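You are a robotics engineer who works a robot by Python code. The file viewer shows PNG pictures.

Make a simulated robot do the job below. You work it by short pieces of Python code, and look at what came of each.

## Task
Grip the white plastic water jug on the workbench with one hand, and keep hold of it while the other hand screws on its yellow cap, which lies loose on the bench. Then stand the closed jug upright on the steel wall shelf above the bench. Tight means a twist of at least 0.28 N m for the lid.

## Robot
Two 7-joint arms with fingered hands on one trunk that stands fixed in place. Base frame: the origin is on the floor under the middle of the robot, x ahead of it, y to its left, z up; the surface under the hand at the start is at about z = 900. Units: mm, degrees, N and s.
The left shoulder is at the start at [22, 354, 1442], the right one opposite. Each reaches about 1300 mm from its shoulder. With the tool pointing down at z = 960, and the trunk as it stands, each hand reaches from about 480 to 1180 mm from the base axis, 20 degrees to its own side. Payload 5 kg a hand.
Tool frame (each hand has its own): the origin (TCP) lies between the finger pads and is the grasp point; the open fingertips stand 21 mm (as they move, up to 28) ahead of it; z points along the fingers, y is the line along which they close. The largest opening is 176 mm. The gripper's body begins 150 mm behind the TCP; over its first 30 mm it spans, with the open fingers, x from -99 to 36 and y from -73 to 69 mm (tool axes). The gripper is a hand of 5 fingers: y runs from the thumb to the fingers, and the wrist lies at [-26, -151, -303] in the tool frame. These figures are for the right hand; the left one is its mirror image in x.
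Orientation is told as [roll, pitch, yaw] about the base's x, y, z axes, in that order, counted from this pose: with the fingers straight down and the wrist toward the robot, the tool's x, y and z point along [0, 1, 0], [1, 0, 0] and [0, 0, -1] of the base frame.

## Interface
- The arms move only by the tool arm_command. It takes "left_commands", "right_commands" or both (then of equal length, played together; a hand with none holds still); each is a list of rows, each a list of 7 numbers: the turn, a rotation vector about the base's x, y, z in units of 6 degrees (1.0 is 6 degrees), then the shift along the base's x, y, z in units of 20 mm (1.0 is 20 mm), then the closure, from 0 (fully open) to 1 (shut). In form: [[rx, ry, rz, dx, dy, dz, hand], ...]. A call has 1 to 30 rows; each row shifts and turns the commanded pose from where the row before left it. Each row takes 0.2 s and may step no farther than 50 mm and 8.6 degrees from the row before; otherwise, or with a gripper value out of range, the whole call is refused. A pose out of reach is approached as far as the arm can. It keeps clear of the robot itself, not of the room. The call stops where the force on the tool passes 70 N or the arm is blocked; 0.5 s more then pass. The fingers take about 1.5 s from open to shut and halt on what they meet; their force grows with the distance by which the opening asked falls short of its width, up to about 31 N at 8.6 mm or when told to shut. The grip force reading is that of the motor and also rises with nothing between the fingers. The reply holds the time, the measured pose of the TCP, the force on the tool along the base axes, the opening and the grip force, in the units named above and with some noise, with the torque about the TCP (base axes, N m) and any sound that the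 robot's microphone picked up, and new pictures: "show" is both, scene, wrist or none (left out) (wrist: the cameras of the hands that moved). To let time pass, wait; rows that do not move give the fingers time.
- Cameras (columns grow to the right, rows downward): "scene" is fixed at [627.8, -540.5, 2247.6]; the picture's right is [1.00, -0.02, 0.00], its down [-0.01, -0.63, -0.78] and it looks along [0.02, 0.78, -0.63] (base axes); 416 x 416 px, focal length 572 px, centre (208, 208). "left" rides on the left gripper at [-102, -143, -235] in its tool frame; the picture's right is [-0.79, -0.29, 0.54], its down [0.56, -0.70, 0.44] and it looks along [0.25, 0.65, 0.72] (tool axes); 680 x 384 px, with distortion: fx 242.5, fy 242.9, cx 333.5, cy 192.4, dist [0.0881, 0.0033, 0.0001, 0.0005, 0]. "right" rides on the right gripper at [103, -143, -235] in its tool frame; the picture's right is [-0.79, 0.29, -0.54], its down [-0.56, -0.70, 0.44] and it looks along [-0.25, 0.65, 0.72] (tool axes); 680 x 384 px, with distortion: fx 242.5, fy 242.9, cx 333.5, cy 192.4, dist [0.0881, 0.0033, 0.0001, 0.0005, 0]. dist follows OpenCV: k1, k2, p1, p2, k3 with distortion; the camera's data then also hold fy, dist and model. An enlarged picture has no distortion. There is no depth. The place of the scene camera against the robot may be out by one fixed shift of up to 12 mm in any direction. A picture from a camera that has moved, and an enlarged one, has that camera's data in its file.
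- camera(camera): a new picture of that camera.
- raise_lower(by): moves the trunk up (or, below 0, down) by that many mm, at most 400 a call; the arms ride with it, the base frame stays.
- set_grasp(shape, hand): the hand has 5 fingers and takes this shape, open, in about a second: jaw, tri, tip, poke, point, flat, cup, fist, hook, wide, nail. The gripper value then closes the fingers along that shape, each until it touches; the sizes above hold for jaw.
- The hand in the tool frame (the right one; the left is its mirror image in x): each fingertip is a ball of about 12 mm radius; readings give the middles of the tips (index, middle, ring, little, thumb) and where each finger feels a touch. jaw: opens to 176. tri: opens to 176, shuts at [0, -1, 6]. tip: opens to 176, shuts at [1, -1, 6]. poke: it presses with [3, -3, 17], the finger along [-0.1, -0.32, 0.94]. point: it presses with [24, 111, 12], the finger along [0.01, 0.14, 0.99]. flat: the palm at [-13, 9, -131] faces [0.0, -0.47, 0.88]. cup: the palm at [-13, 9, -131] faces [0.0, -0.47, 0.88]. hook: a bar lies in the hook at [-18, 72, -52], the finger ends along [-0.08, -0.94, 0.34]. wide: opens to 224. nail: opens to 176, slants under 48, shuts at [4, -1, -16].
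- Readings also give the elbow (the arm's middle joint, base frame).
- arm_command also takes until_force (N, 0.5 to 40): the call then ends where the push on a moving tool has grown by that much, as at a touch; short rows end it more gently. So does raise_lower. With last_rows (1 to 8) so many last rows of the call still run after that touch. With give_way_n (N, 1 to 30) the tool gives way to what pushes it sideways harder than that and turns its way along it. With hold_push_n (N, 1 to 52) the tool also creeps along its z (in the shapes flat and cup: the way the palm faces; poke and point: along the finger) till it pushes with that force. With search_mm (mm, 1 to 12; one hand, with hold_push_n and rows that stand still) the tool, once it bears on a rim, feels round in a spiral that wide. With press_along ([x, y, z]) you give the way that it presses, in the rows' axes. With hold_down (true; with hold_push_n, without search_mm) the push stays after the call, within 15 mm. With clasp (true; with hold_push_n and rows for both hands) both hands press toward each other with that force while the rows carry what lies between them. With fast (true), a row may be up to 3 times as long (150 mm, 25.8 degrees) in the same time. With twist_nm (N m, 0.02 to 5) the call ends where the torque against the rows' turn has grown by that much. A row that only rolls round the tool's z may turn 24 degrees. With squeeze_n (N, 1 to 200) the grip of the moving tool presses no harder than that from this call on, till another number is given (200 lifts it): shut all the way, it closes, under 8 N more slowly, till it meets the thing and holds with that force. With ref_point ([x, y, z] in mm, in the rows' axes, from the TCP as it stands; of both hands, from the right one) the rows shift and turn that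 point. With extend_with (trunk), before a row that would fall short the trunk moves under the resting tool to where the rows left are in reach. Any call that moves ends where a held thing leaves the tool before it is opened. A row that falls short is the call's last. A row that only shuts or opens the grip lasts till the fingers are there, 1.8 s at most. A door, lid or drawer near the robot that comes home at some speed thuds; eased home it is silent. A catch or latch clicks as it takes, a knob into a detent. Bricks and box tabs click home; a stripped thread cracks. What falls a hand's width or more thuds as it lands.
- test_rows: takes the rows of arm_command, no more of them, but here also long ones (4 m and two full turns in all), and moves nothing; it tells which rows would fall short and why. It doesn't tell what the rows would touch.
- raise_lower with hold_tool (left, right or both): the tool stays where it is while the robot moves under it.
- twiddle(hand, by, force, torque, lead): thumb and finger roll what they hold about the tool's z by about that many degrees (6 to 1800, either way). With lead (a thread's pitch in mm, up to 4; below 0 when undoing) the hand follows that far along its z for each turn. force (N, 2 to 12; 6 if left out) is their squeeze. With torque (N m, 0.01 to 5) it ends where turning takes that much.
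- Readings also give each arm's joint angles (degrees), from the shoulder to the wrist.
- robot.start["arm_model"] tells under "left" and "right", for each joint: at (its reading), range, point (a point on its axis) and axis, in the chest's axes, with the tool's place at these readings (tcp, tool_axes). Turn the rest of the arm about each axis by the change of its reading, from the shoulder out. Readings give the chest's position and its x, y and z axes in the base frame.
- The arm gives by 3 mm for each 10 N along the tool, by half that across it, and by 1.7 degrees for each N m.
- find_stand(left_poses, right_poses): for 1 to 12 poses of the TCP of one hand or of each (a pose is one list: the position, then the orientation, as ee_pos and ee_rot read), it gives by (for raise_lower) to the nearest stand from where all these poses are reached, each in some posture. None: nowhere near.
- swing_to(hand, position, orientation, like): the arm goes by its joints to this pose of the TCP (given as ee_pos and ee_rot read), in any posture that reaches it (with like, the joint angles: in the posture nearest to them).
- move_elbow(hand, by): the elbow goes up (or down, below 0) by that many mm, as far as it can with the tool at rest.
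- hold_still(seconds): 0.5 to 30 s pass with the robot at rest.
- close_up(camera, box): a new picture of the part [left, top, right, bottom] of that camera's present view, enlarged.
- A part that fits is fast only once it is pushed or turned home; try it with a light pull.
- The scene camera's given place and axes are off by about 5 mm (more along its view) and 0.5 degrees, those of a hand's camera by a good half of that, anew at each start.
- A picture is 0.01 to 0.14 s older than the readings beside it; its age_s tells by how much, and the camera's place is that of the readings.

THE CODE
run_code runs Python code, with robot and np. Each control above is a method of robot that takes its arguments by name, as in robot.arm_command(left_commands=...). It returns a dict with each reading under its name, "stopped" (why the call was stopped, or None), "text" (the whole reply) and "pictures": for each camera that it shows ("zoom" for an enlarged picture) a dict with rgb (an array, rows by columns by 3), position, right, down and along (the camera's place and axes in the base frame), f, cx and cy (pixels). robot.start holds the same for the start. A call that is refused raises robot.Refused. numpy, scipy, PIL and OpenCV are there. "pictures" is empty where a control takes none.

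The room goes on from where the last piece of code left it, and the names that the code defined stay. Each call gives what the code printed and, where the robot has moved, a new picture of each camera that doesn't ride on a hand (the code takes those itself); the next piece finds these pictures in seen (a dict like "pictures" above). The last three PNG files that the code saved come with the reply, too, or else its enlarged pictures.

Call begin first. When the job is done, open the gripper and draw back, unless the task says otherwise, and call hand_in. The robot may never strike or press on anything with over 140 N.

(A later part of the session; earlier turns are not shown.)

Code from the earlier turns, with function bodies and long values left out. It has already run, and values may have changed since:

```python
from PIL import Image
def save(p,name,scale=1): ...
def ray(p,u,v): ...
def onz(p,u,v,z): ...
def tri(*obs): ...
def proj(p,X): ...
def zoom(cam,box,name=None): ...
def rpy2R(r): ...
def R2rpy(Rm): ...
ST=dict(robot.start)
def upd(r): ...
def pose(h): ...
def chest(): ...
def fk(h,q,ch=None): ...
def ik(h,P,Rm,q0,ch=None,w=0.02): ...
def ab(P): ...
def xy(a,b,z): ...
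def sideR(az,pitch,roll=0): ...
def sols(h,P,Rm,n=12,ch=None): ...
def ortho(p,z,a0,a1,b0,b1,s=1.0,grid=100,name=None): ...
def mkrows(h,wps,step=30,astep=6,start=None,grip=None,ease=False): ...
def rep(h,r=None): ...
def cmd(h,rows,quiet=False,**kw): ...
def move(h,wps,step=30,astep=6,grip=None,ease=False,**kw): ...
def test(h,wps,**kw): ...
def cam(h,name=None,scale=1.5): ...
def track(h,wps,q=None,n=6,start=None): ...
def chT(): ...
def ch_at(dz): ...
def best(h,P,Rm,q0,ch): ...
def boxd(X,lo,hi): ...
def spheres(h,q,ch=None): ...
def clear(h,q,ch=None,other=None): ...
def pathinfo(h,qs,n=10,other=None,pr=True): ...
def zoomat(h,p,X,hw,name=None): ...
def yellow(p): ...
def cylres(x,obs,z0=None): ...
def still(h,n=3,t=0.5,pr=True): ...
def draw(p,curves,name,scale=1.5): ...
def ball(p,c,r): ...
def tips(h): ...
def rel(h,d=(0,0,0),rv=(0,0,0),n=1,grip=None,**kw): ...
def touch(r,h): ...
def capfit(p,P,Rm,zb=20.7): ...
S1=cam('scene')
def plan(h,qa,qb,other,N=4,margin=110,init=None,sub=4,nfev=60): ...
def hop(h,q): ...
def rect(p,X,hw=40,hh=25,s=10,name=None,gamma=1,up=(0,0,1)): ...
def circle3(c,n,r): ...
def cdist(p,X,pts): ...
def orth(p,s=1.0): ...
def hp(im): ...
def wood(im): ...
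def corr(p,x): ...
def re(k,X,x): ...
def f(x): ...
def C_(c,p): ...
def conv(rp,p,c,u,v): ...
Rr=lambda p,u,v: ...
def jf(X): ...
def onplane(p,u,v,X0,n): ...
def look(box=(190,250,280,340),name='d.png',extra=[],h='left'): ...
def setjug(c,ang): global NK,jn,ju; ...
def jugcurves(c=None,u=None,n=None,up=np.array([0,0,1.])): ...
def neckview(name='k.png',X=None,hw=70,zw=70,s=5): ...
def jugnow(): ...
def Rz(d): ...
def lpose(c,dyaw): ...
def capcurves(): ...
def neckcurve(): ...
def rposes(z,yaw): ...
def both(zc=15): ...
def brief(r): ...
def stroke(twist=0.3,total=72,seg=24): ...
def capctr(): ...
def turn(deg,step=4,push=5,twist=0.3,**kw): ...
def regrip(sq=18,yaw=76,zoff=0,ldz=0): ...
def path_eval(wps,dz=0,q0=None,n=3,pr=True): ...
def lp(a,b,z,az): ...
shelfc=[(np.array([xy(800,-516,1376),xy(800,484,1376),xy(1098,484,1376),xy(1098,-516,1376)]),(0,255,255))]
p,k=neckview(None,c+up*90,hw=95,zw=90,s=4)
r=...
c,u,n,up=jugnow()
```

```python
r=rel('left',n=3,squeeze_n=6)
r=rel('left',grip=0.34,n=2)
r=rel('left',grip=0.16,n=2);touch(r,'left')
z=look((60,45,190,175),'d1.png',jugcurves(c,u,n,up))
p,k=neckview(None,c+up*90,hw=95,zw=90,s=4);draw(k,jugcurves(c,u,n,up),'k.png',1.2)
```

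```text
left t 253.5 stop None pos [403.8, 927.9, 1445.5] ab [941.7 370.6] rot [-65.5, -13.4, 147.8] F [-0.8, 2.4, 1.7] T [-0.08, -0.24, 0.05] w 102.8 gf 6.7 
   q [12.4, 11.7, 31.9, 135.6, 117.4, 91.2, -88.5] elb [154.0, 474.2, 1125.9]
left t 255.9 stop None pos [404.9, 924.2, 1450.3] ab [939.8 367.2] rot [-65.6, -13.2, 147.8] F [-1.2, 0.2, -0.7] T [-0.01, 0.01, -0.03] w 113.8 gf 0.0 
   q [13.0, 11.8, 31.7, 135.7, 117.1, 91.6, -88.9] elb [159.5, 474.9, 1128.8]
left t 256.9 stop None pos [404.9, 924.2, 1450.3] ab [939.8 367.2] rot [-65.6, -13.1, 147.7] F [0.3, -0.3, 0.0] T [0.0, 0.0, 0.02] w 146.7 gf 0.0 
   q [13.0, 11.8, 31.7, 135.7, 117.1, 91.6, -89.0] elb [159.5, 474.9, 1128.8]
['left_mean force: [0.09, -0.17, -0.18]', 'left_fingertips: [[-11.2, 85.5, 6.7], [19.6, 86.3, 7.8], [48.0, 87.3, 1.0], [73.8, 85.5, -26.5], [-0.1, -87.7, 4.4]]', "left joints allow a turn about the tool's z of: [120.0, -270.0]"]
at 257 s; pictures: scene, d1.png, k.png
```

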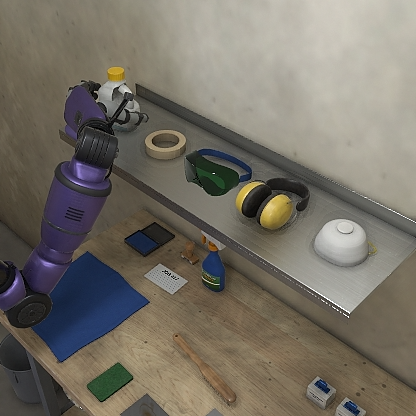

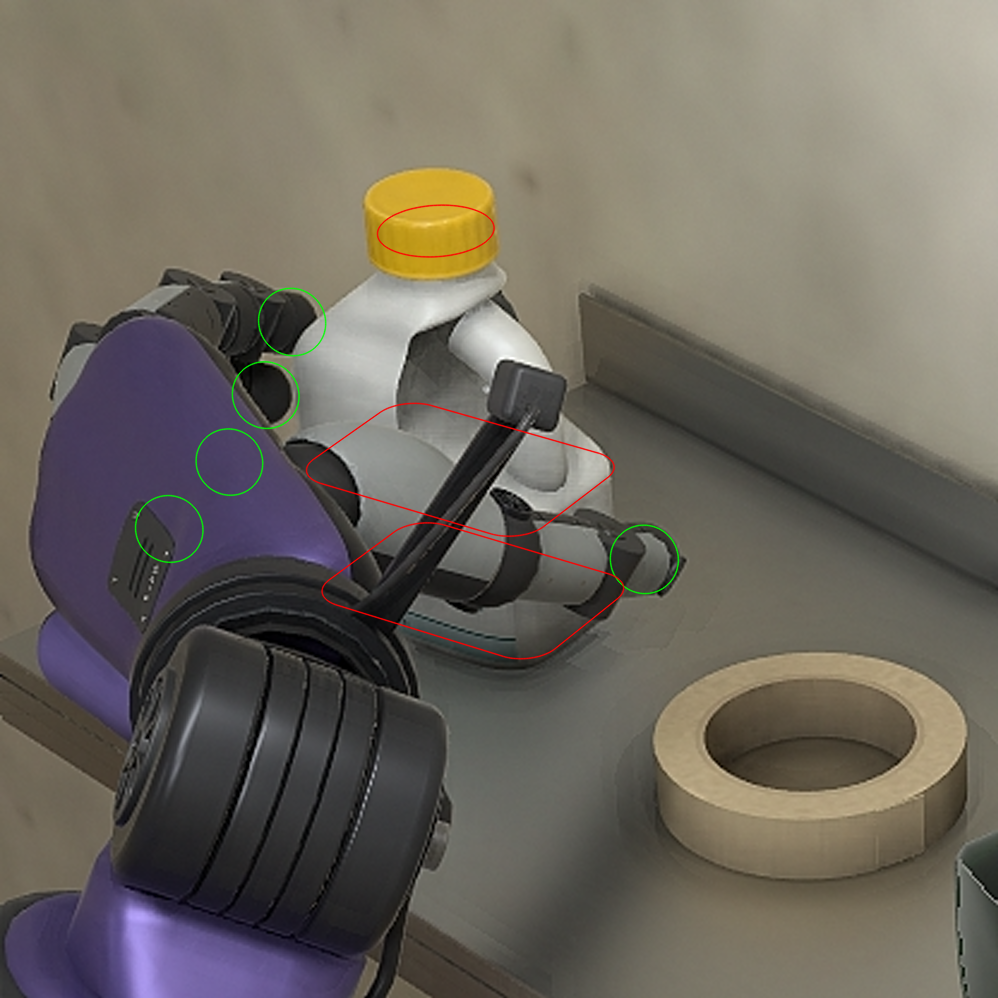

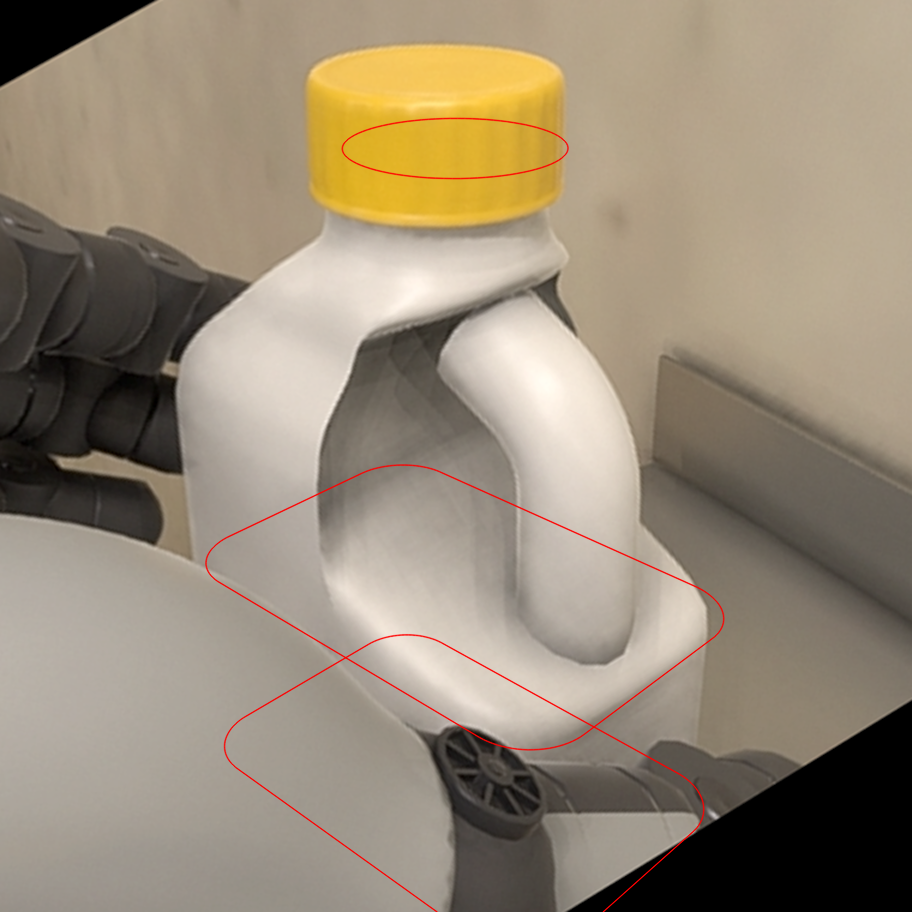

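```python
P,Rm=pose('left');hd=np.array([np.cos(np.radians(63)),np.sin(np.radians(63)),0])
w=[(P-hd*45+Rm[:,1]*3+[0,0,22],None),(P-hd*45+[0,0,230],None)]
test('left',w+[lp(800,-100,1620,30)],step=60,astep=10)
r=move('left',w[:1],step=6);touch(r,'left')
if not r['stopped']:
    r=move('left',w[1:],step=14);touch(r,'left')
z=look((40,10,200,170),'d1.png',jugcurves(c,u,n,up))
```

```text
13 every row is in reach
left fingertips at the last pose, as now bent (base frame): [[608.0, 575.0, 1705.0], [594.0, 576.0, 1679.0], [575.0, 575.0, 1656.0], [541.0, 564.0, 1644.0], [669.0, 420.0, 1654.0]]
left t 259.3 stop None pos [380.3, 888.6, 1468.0] ab [897.2 359.4] rot [-65.4, -13.7, 147.4] F [0.2, 1.2, -0.2] T [-0.04, 0.0, 0.03] w 146.7 gf 0.0 
   q [11.9, 12.2, 28.9, 141.3, 115.4, 95.9, -92.7] elb [151.2, 477.3, 1124.6]
['left_fingertips: [[-11.2, 85.5, 6.7], [19.6, 86.3, 7.8], [48.0, 87.3, 1.0], [75.1, 88.4, -26.6], [-0.1, -87.7, 4.4]]', "left joints allow a turn about the tool's z of: [30.0, -200.0]"]
left t 262.9 stop None pos [385.5, 882.0, 1678.8] ab [896.3 351.1] rot [-64.9, -13.6, 147.5] F [0.6, -0.1, 0.1] T [0.03, 0.01, 0.01] w 146.7 gf 0.1 
   q [47.1, 15.8, 23.9, 137.7, 107.0, 95.8, -123.8] elb [391.4, 504.9, 1292.9]
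['left_fingertips: [[-11.2, 85.5, 6.7], [19.6, 86.3, 7.8], [48.0, 87.3, 1.0], [75.1, 88.4, -26.6], [-0.1, -87.7, 4.4]]', "left joints allow a turn about the tool's z of: [30.0, -230.0]"]
at 263 s; pictures: scene, d1.png
```

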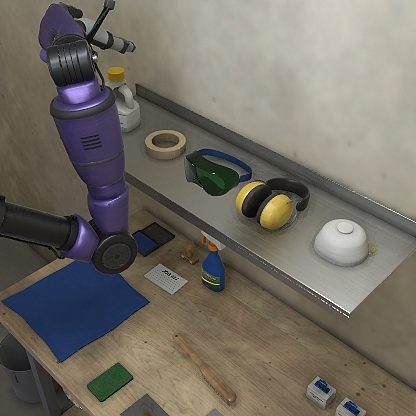

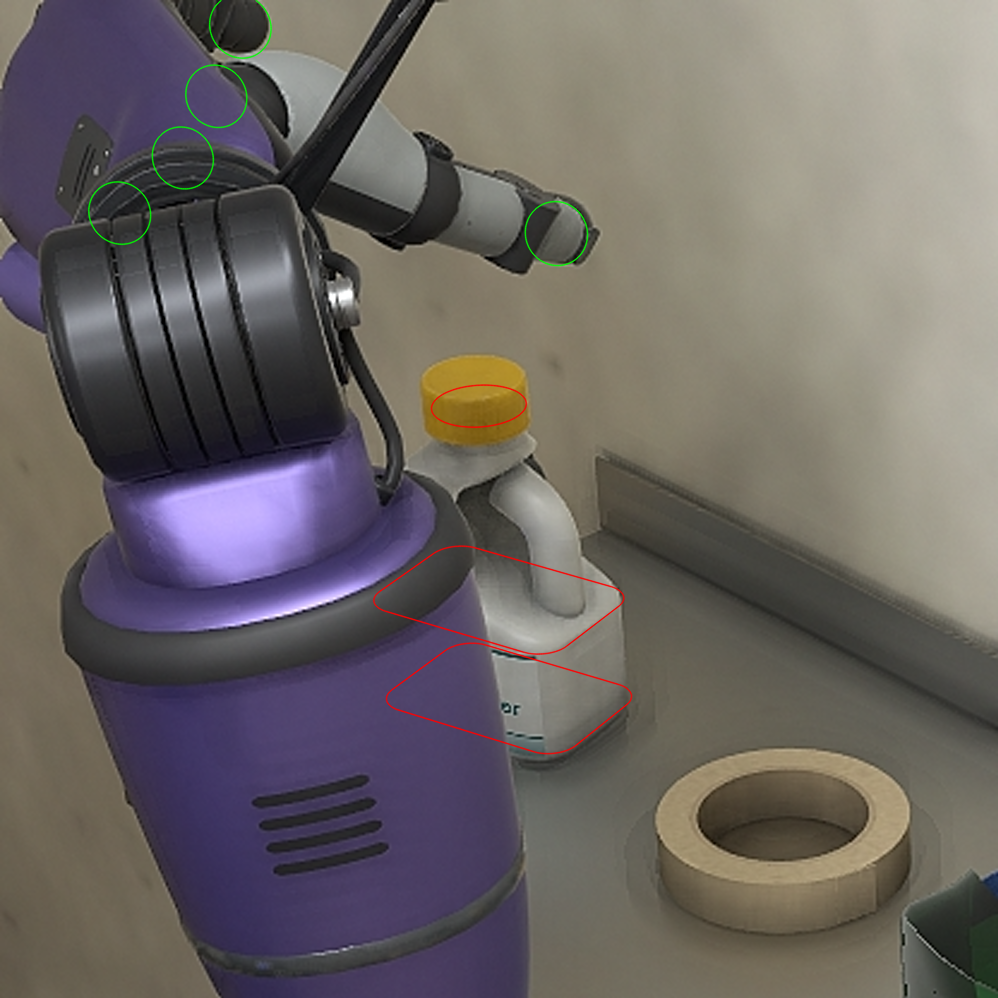

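```python
w=[lp(820,-100,1620,30),lp(690,-330,1600,12)]
t=test('left',w,step=60,astep=10)
if 'every row' in t['text']:
    r=move('left',w,step=30,astep=5,grip=0)
r=rel('right',grip=0,n=2)
r=upd(robot.hold_still(seconds=2))
Sf=cam('scene')
zf=C_('s',zoom('scene',[60,45,190,175]));save(zf,'f1.png',2.2)
Image.fromarray(np.hstack([np.array(S1['rgb']),np.array(Sf['rgb'])]).astype(np.uint8)).resize((1664,832),Image.LANCZOS).save('f2.png')
Lv=cam('left');zz=C_('l',zoomat('left',Lv,c+up*85,45));rect(zz,c+up*85,110,110,4,'f3.png',gamma=.8);
```

```text
13 every row is in reach
left fingertips at the last pose, as now bent (base frame): [[720.0, 338.0, 1692.0], [707.0, 343.0, 1665.0], [689.0, 348.0, 1642.0], [652.0, 348.0, 1629.0], [731.0, 171.0, 1642.0]]
left t 268.7 stop None pos [715.9, 255.5, 1664.7] ab [ 686.9 -325.6] rot [-65.9, -13.5, 96.1] F [-0.5, 0.5, 0.1] T [0.01, -0.01, 0.08] w 168.1 gf 0.2 
   q [50.4, -11.3, -34.1, 123.4, 106.5, 116.3, -102.1] elb [413.6, 235.6, 1306.0]
right t 275.0 stop None pos [638.8, -380.4, 1280.2] ab [ 182.7 -720.7] rot [-0.5, 0.0, 0.6] F [-0.3, 0.4, 0.3] T [-0.05, 0.07, -0.02] w 169.7 gf 0.0 
   q [77.2, 68.3, -75.9, 133.4, -126.2, 78.6, -114.2] elb [233.5, -806.9, 1552.8]
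at 281 s; pictures: scene, f1.png, f2.png, f3.png
```

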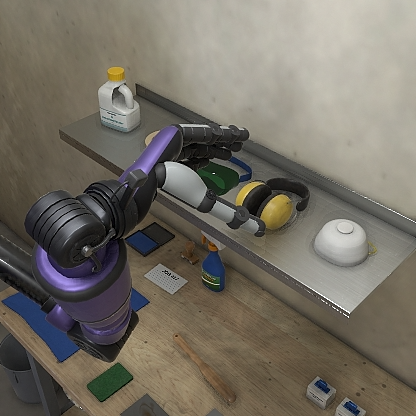

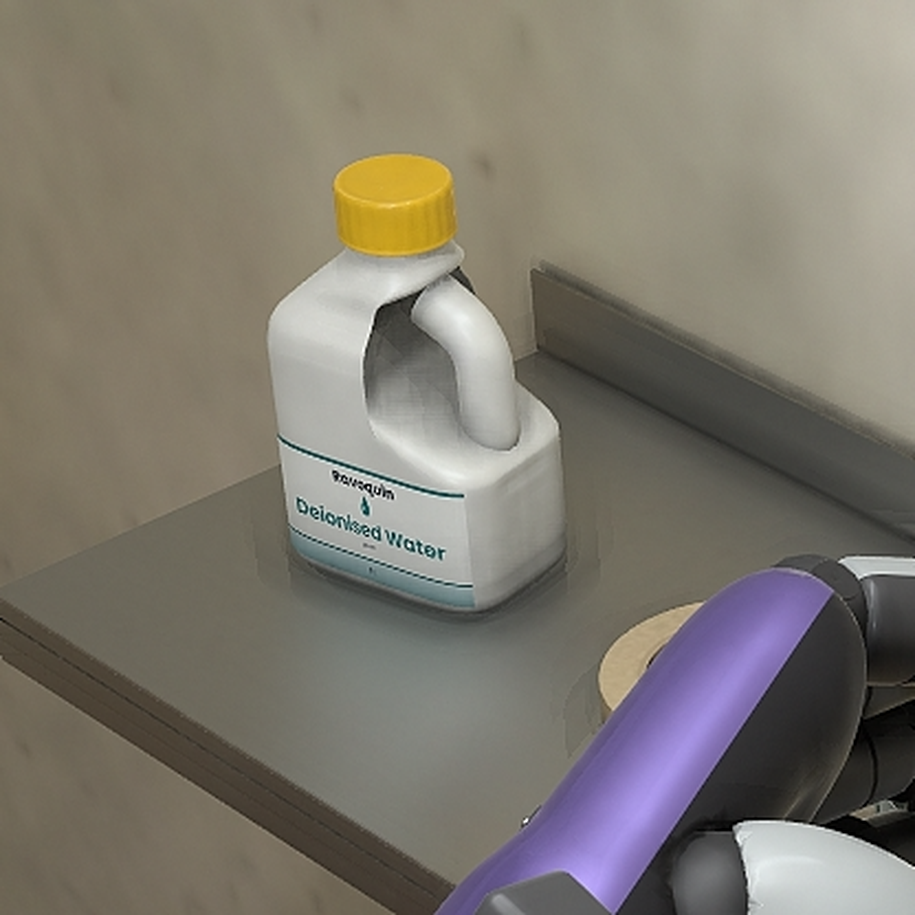

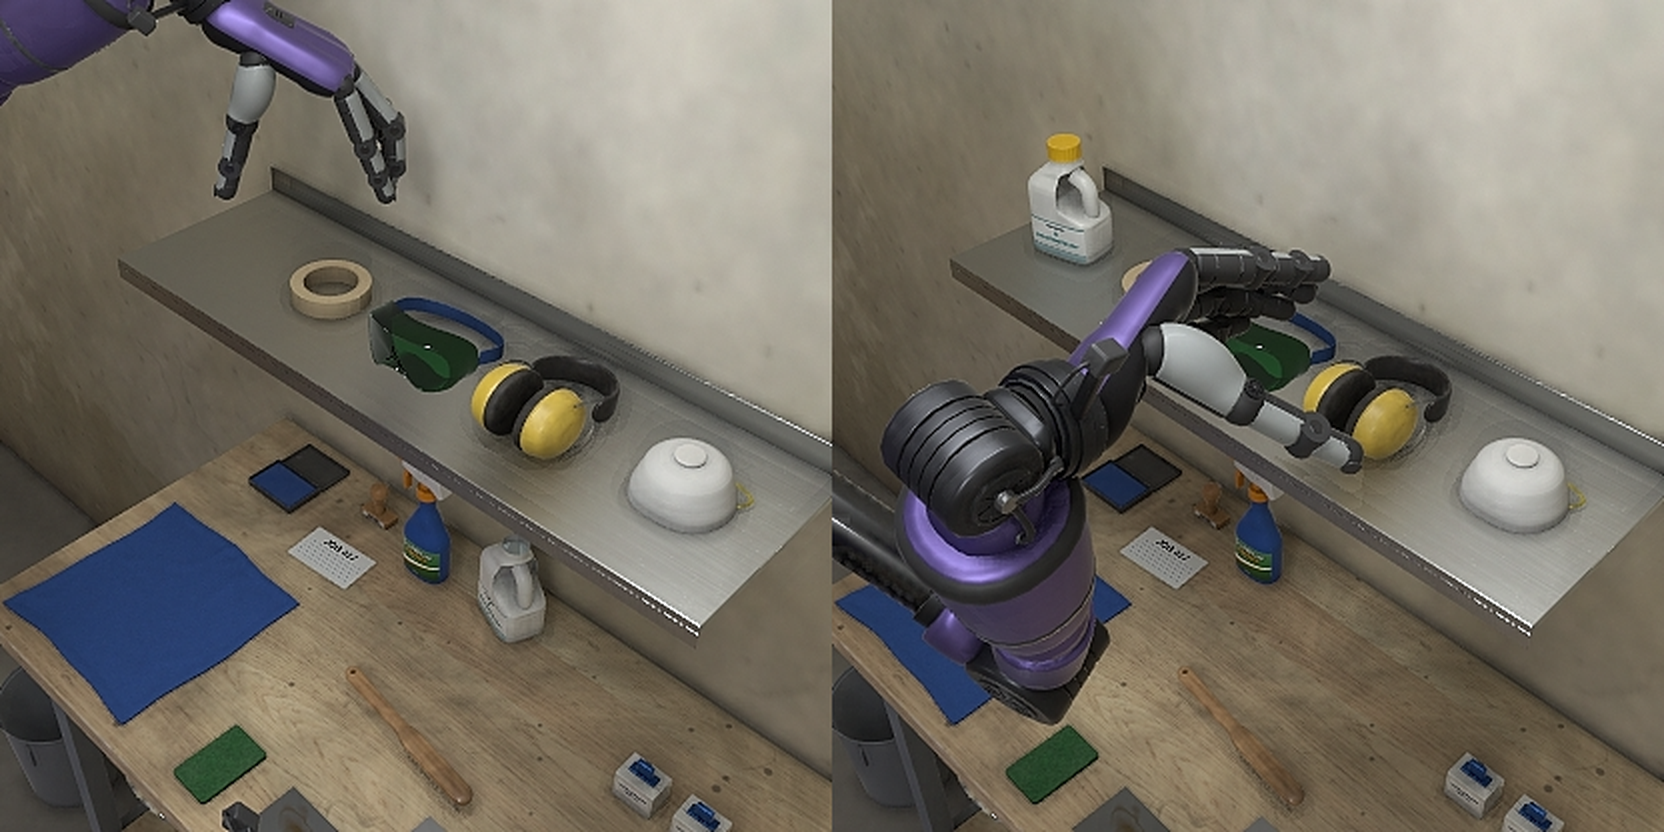

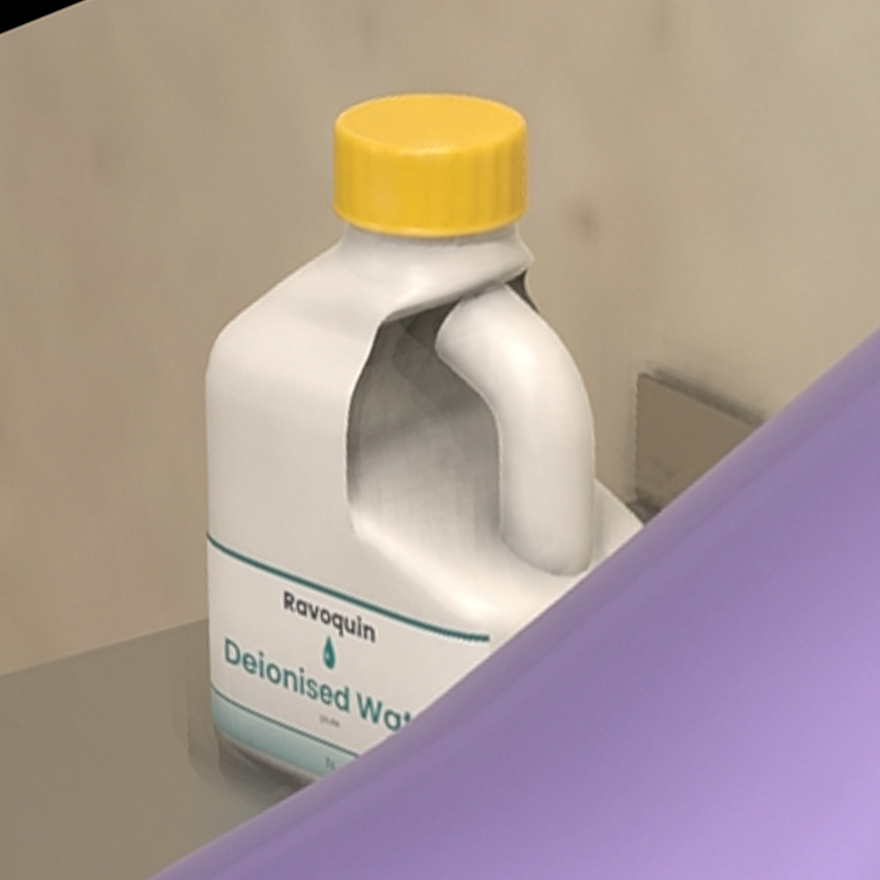

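Request:
hand_in()

```text
Handed in.
```

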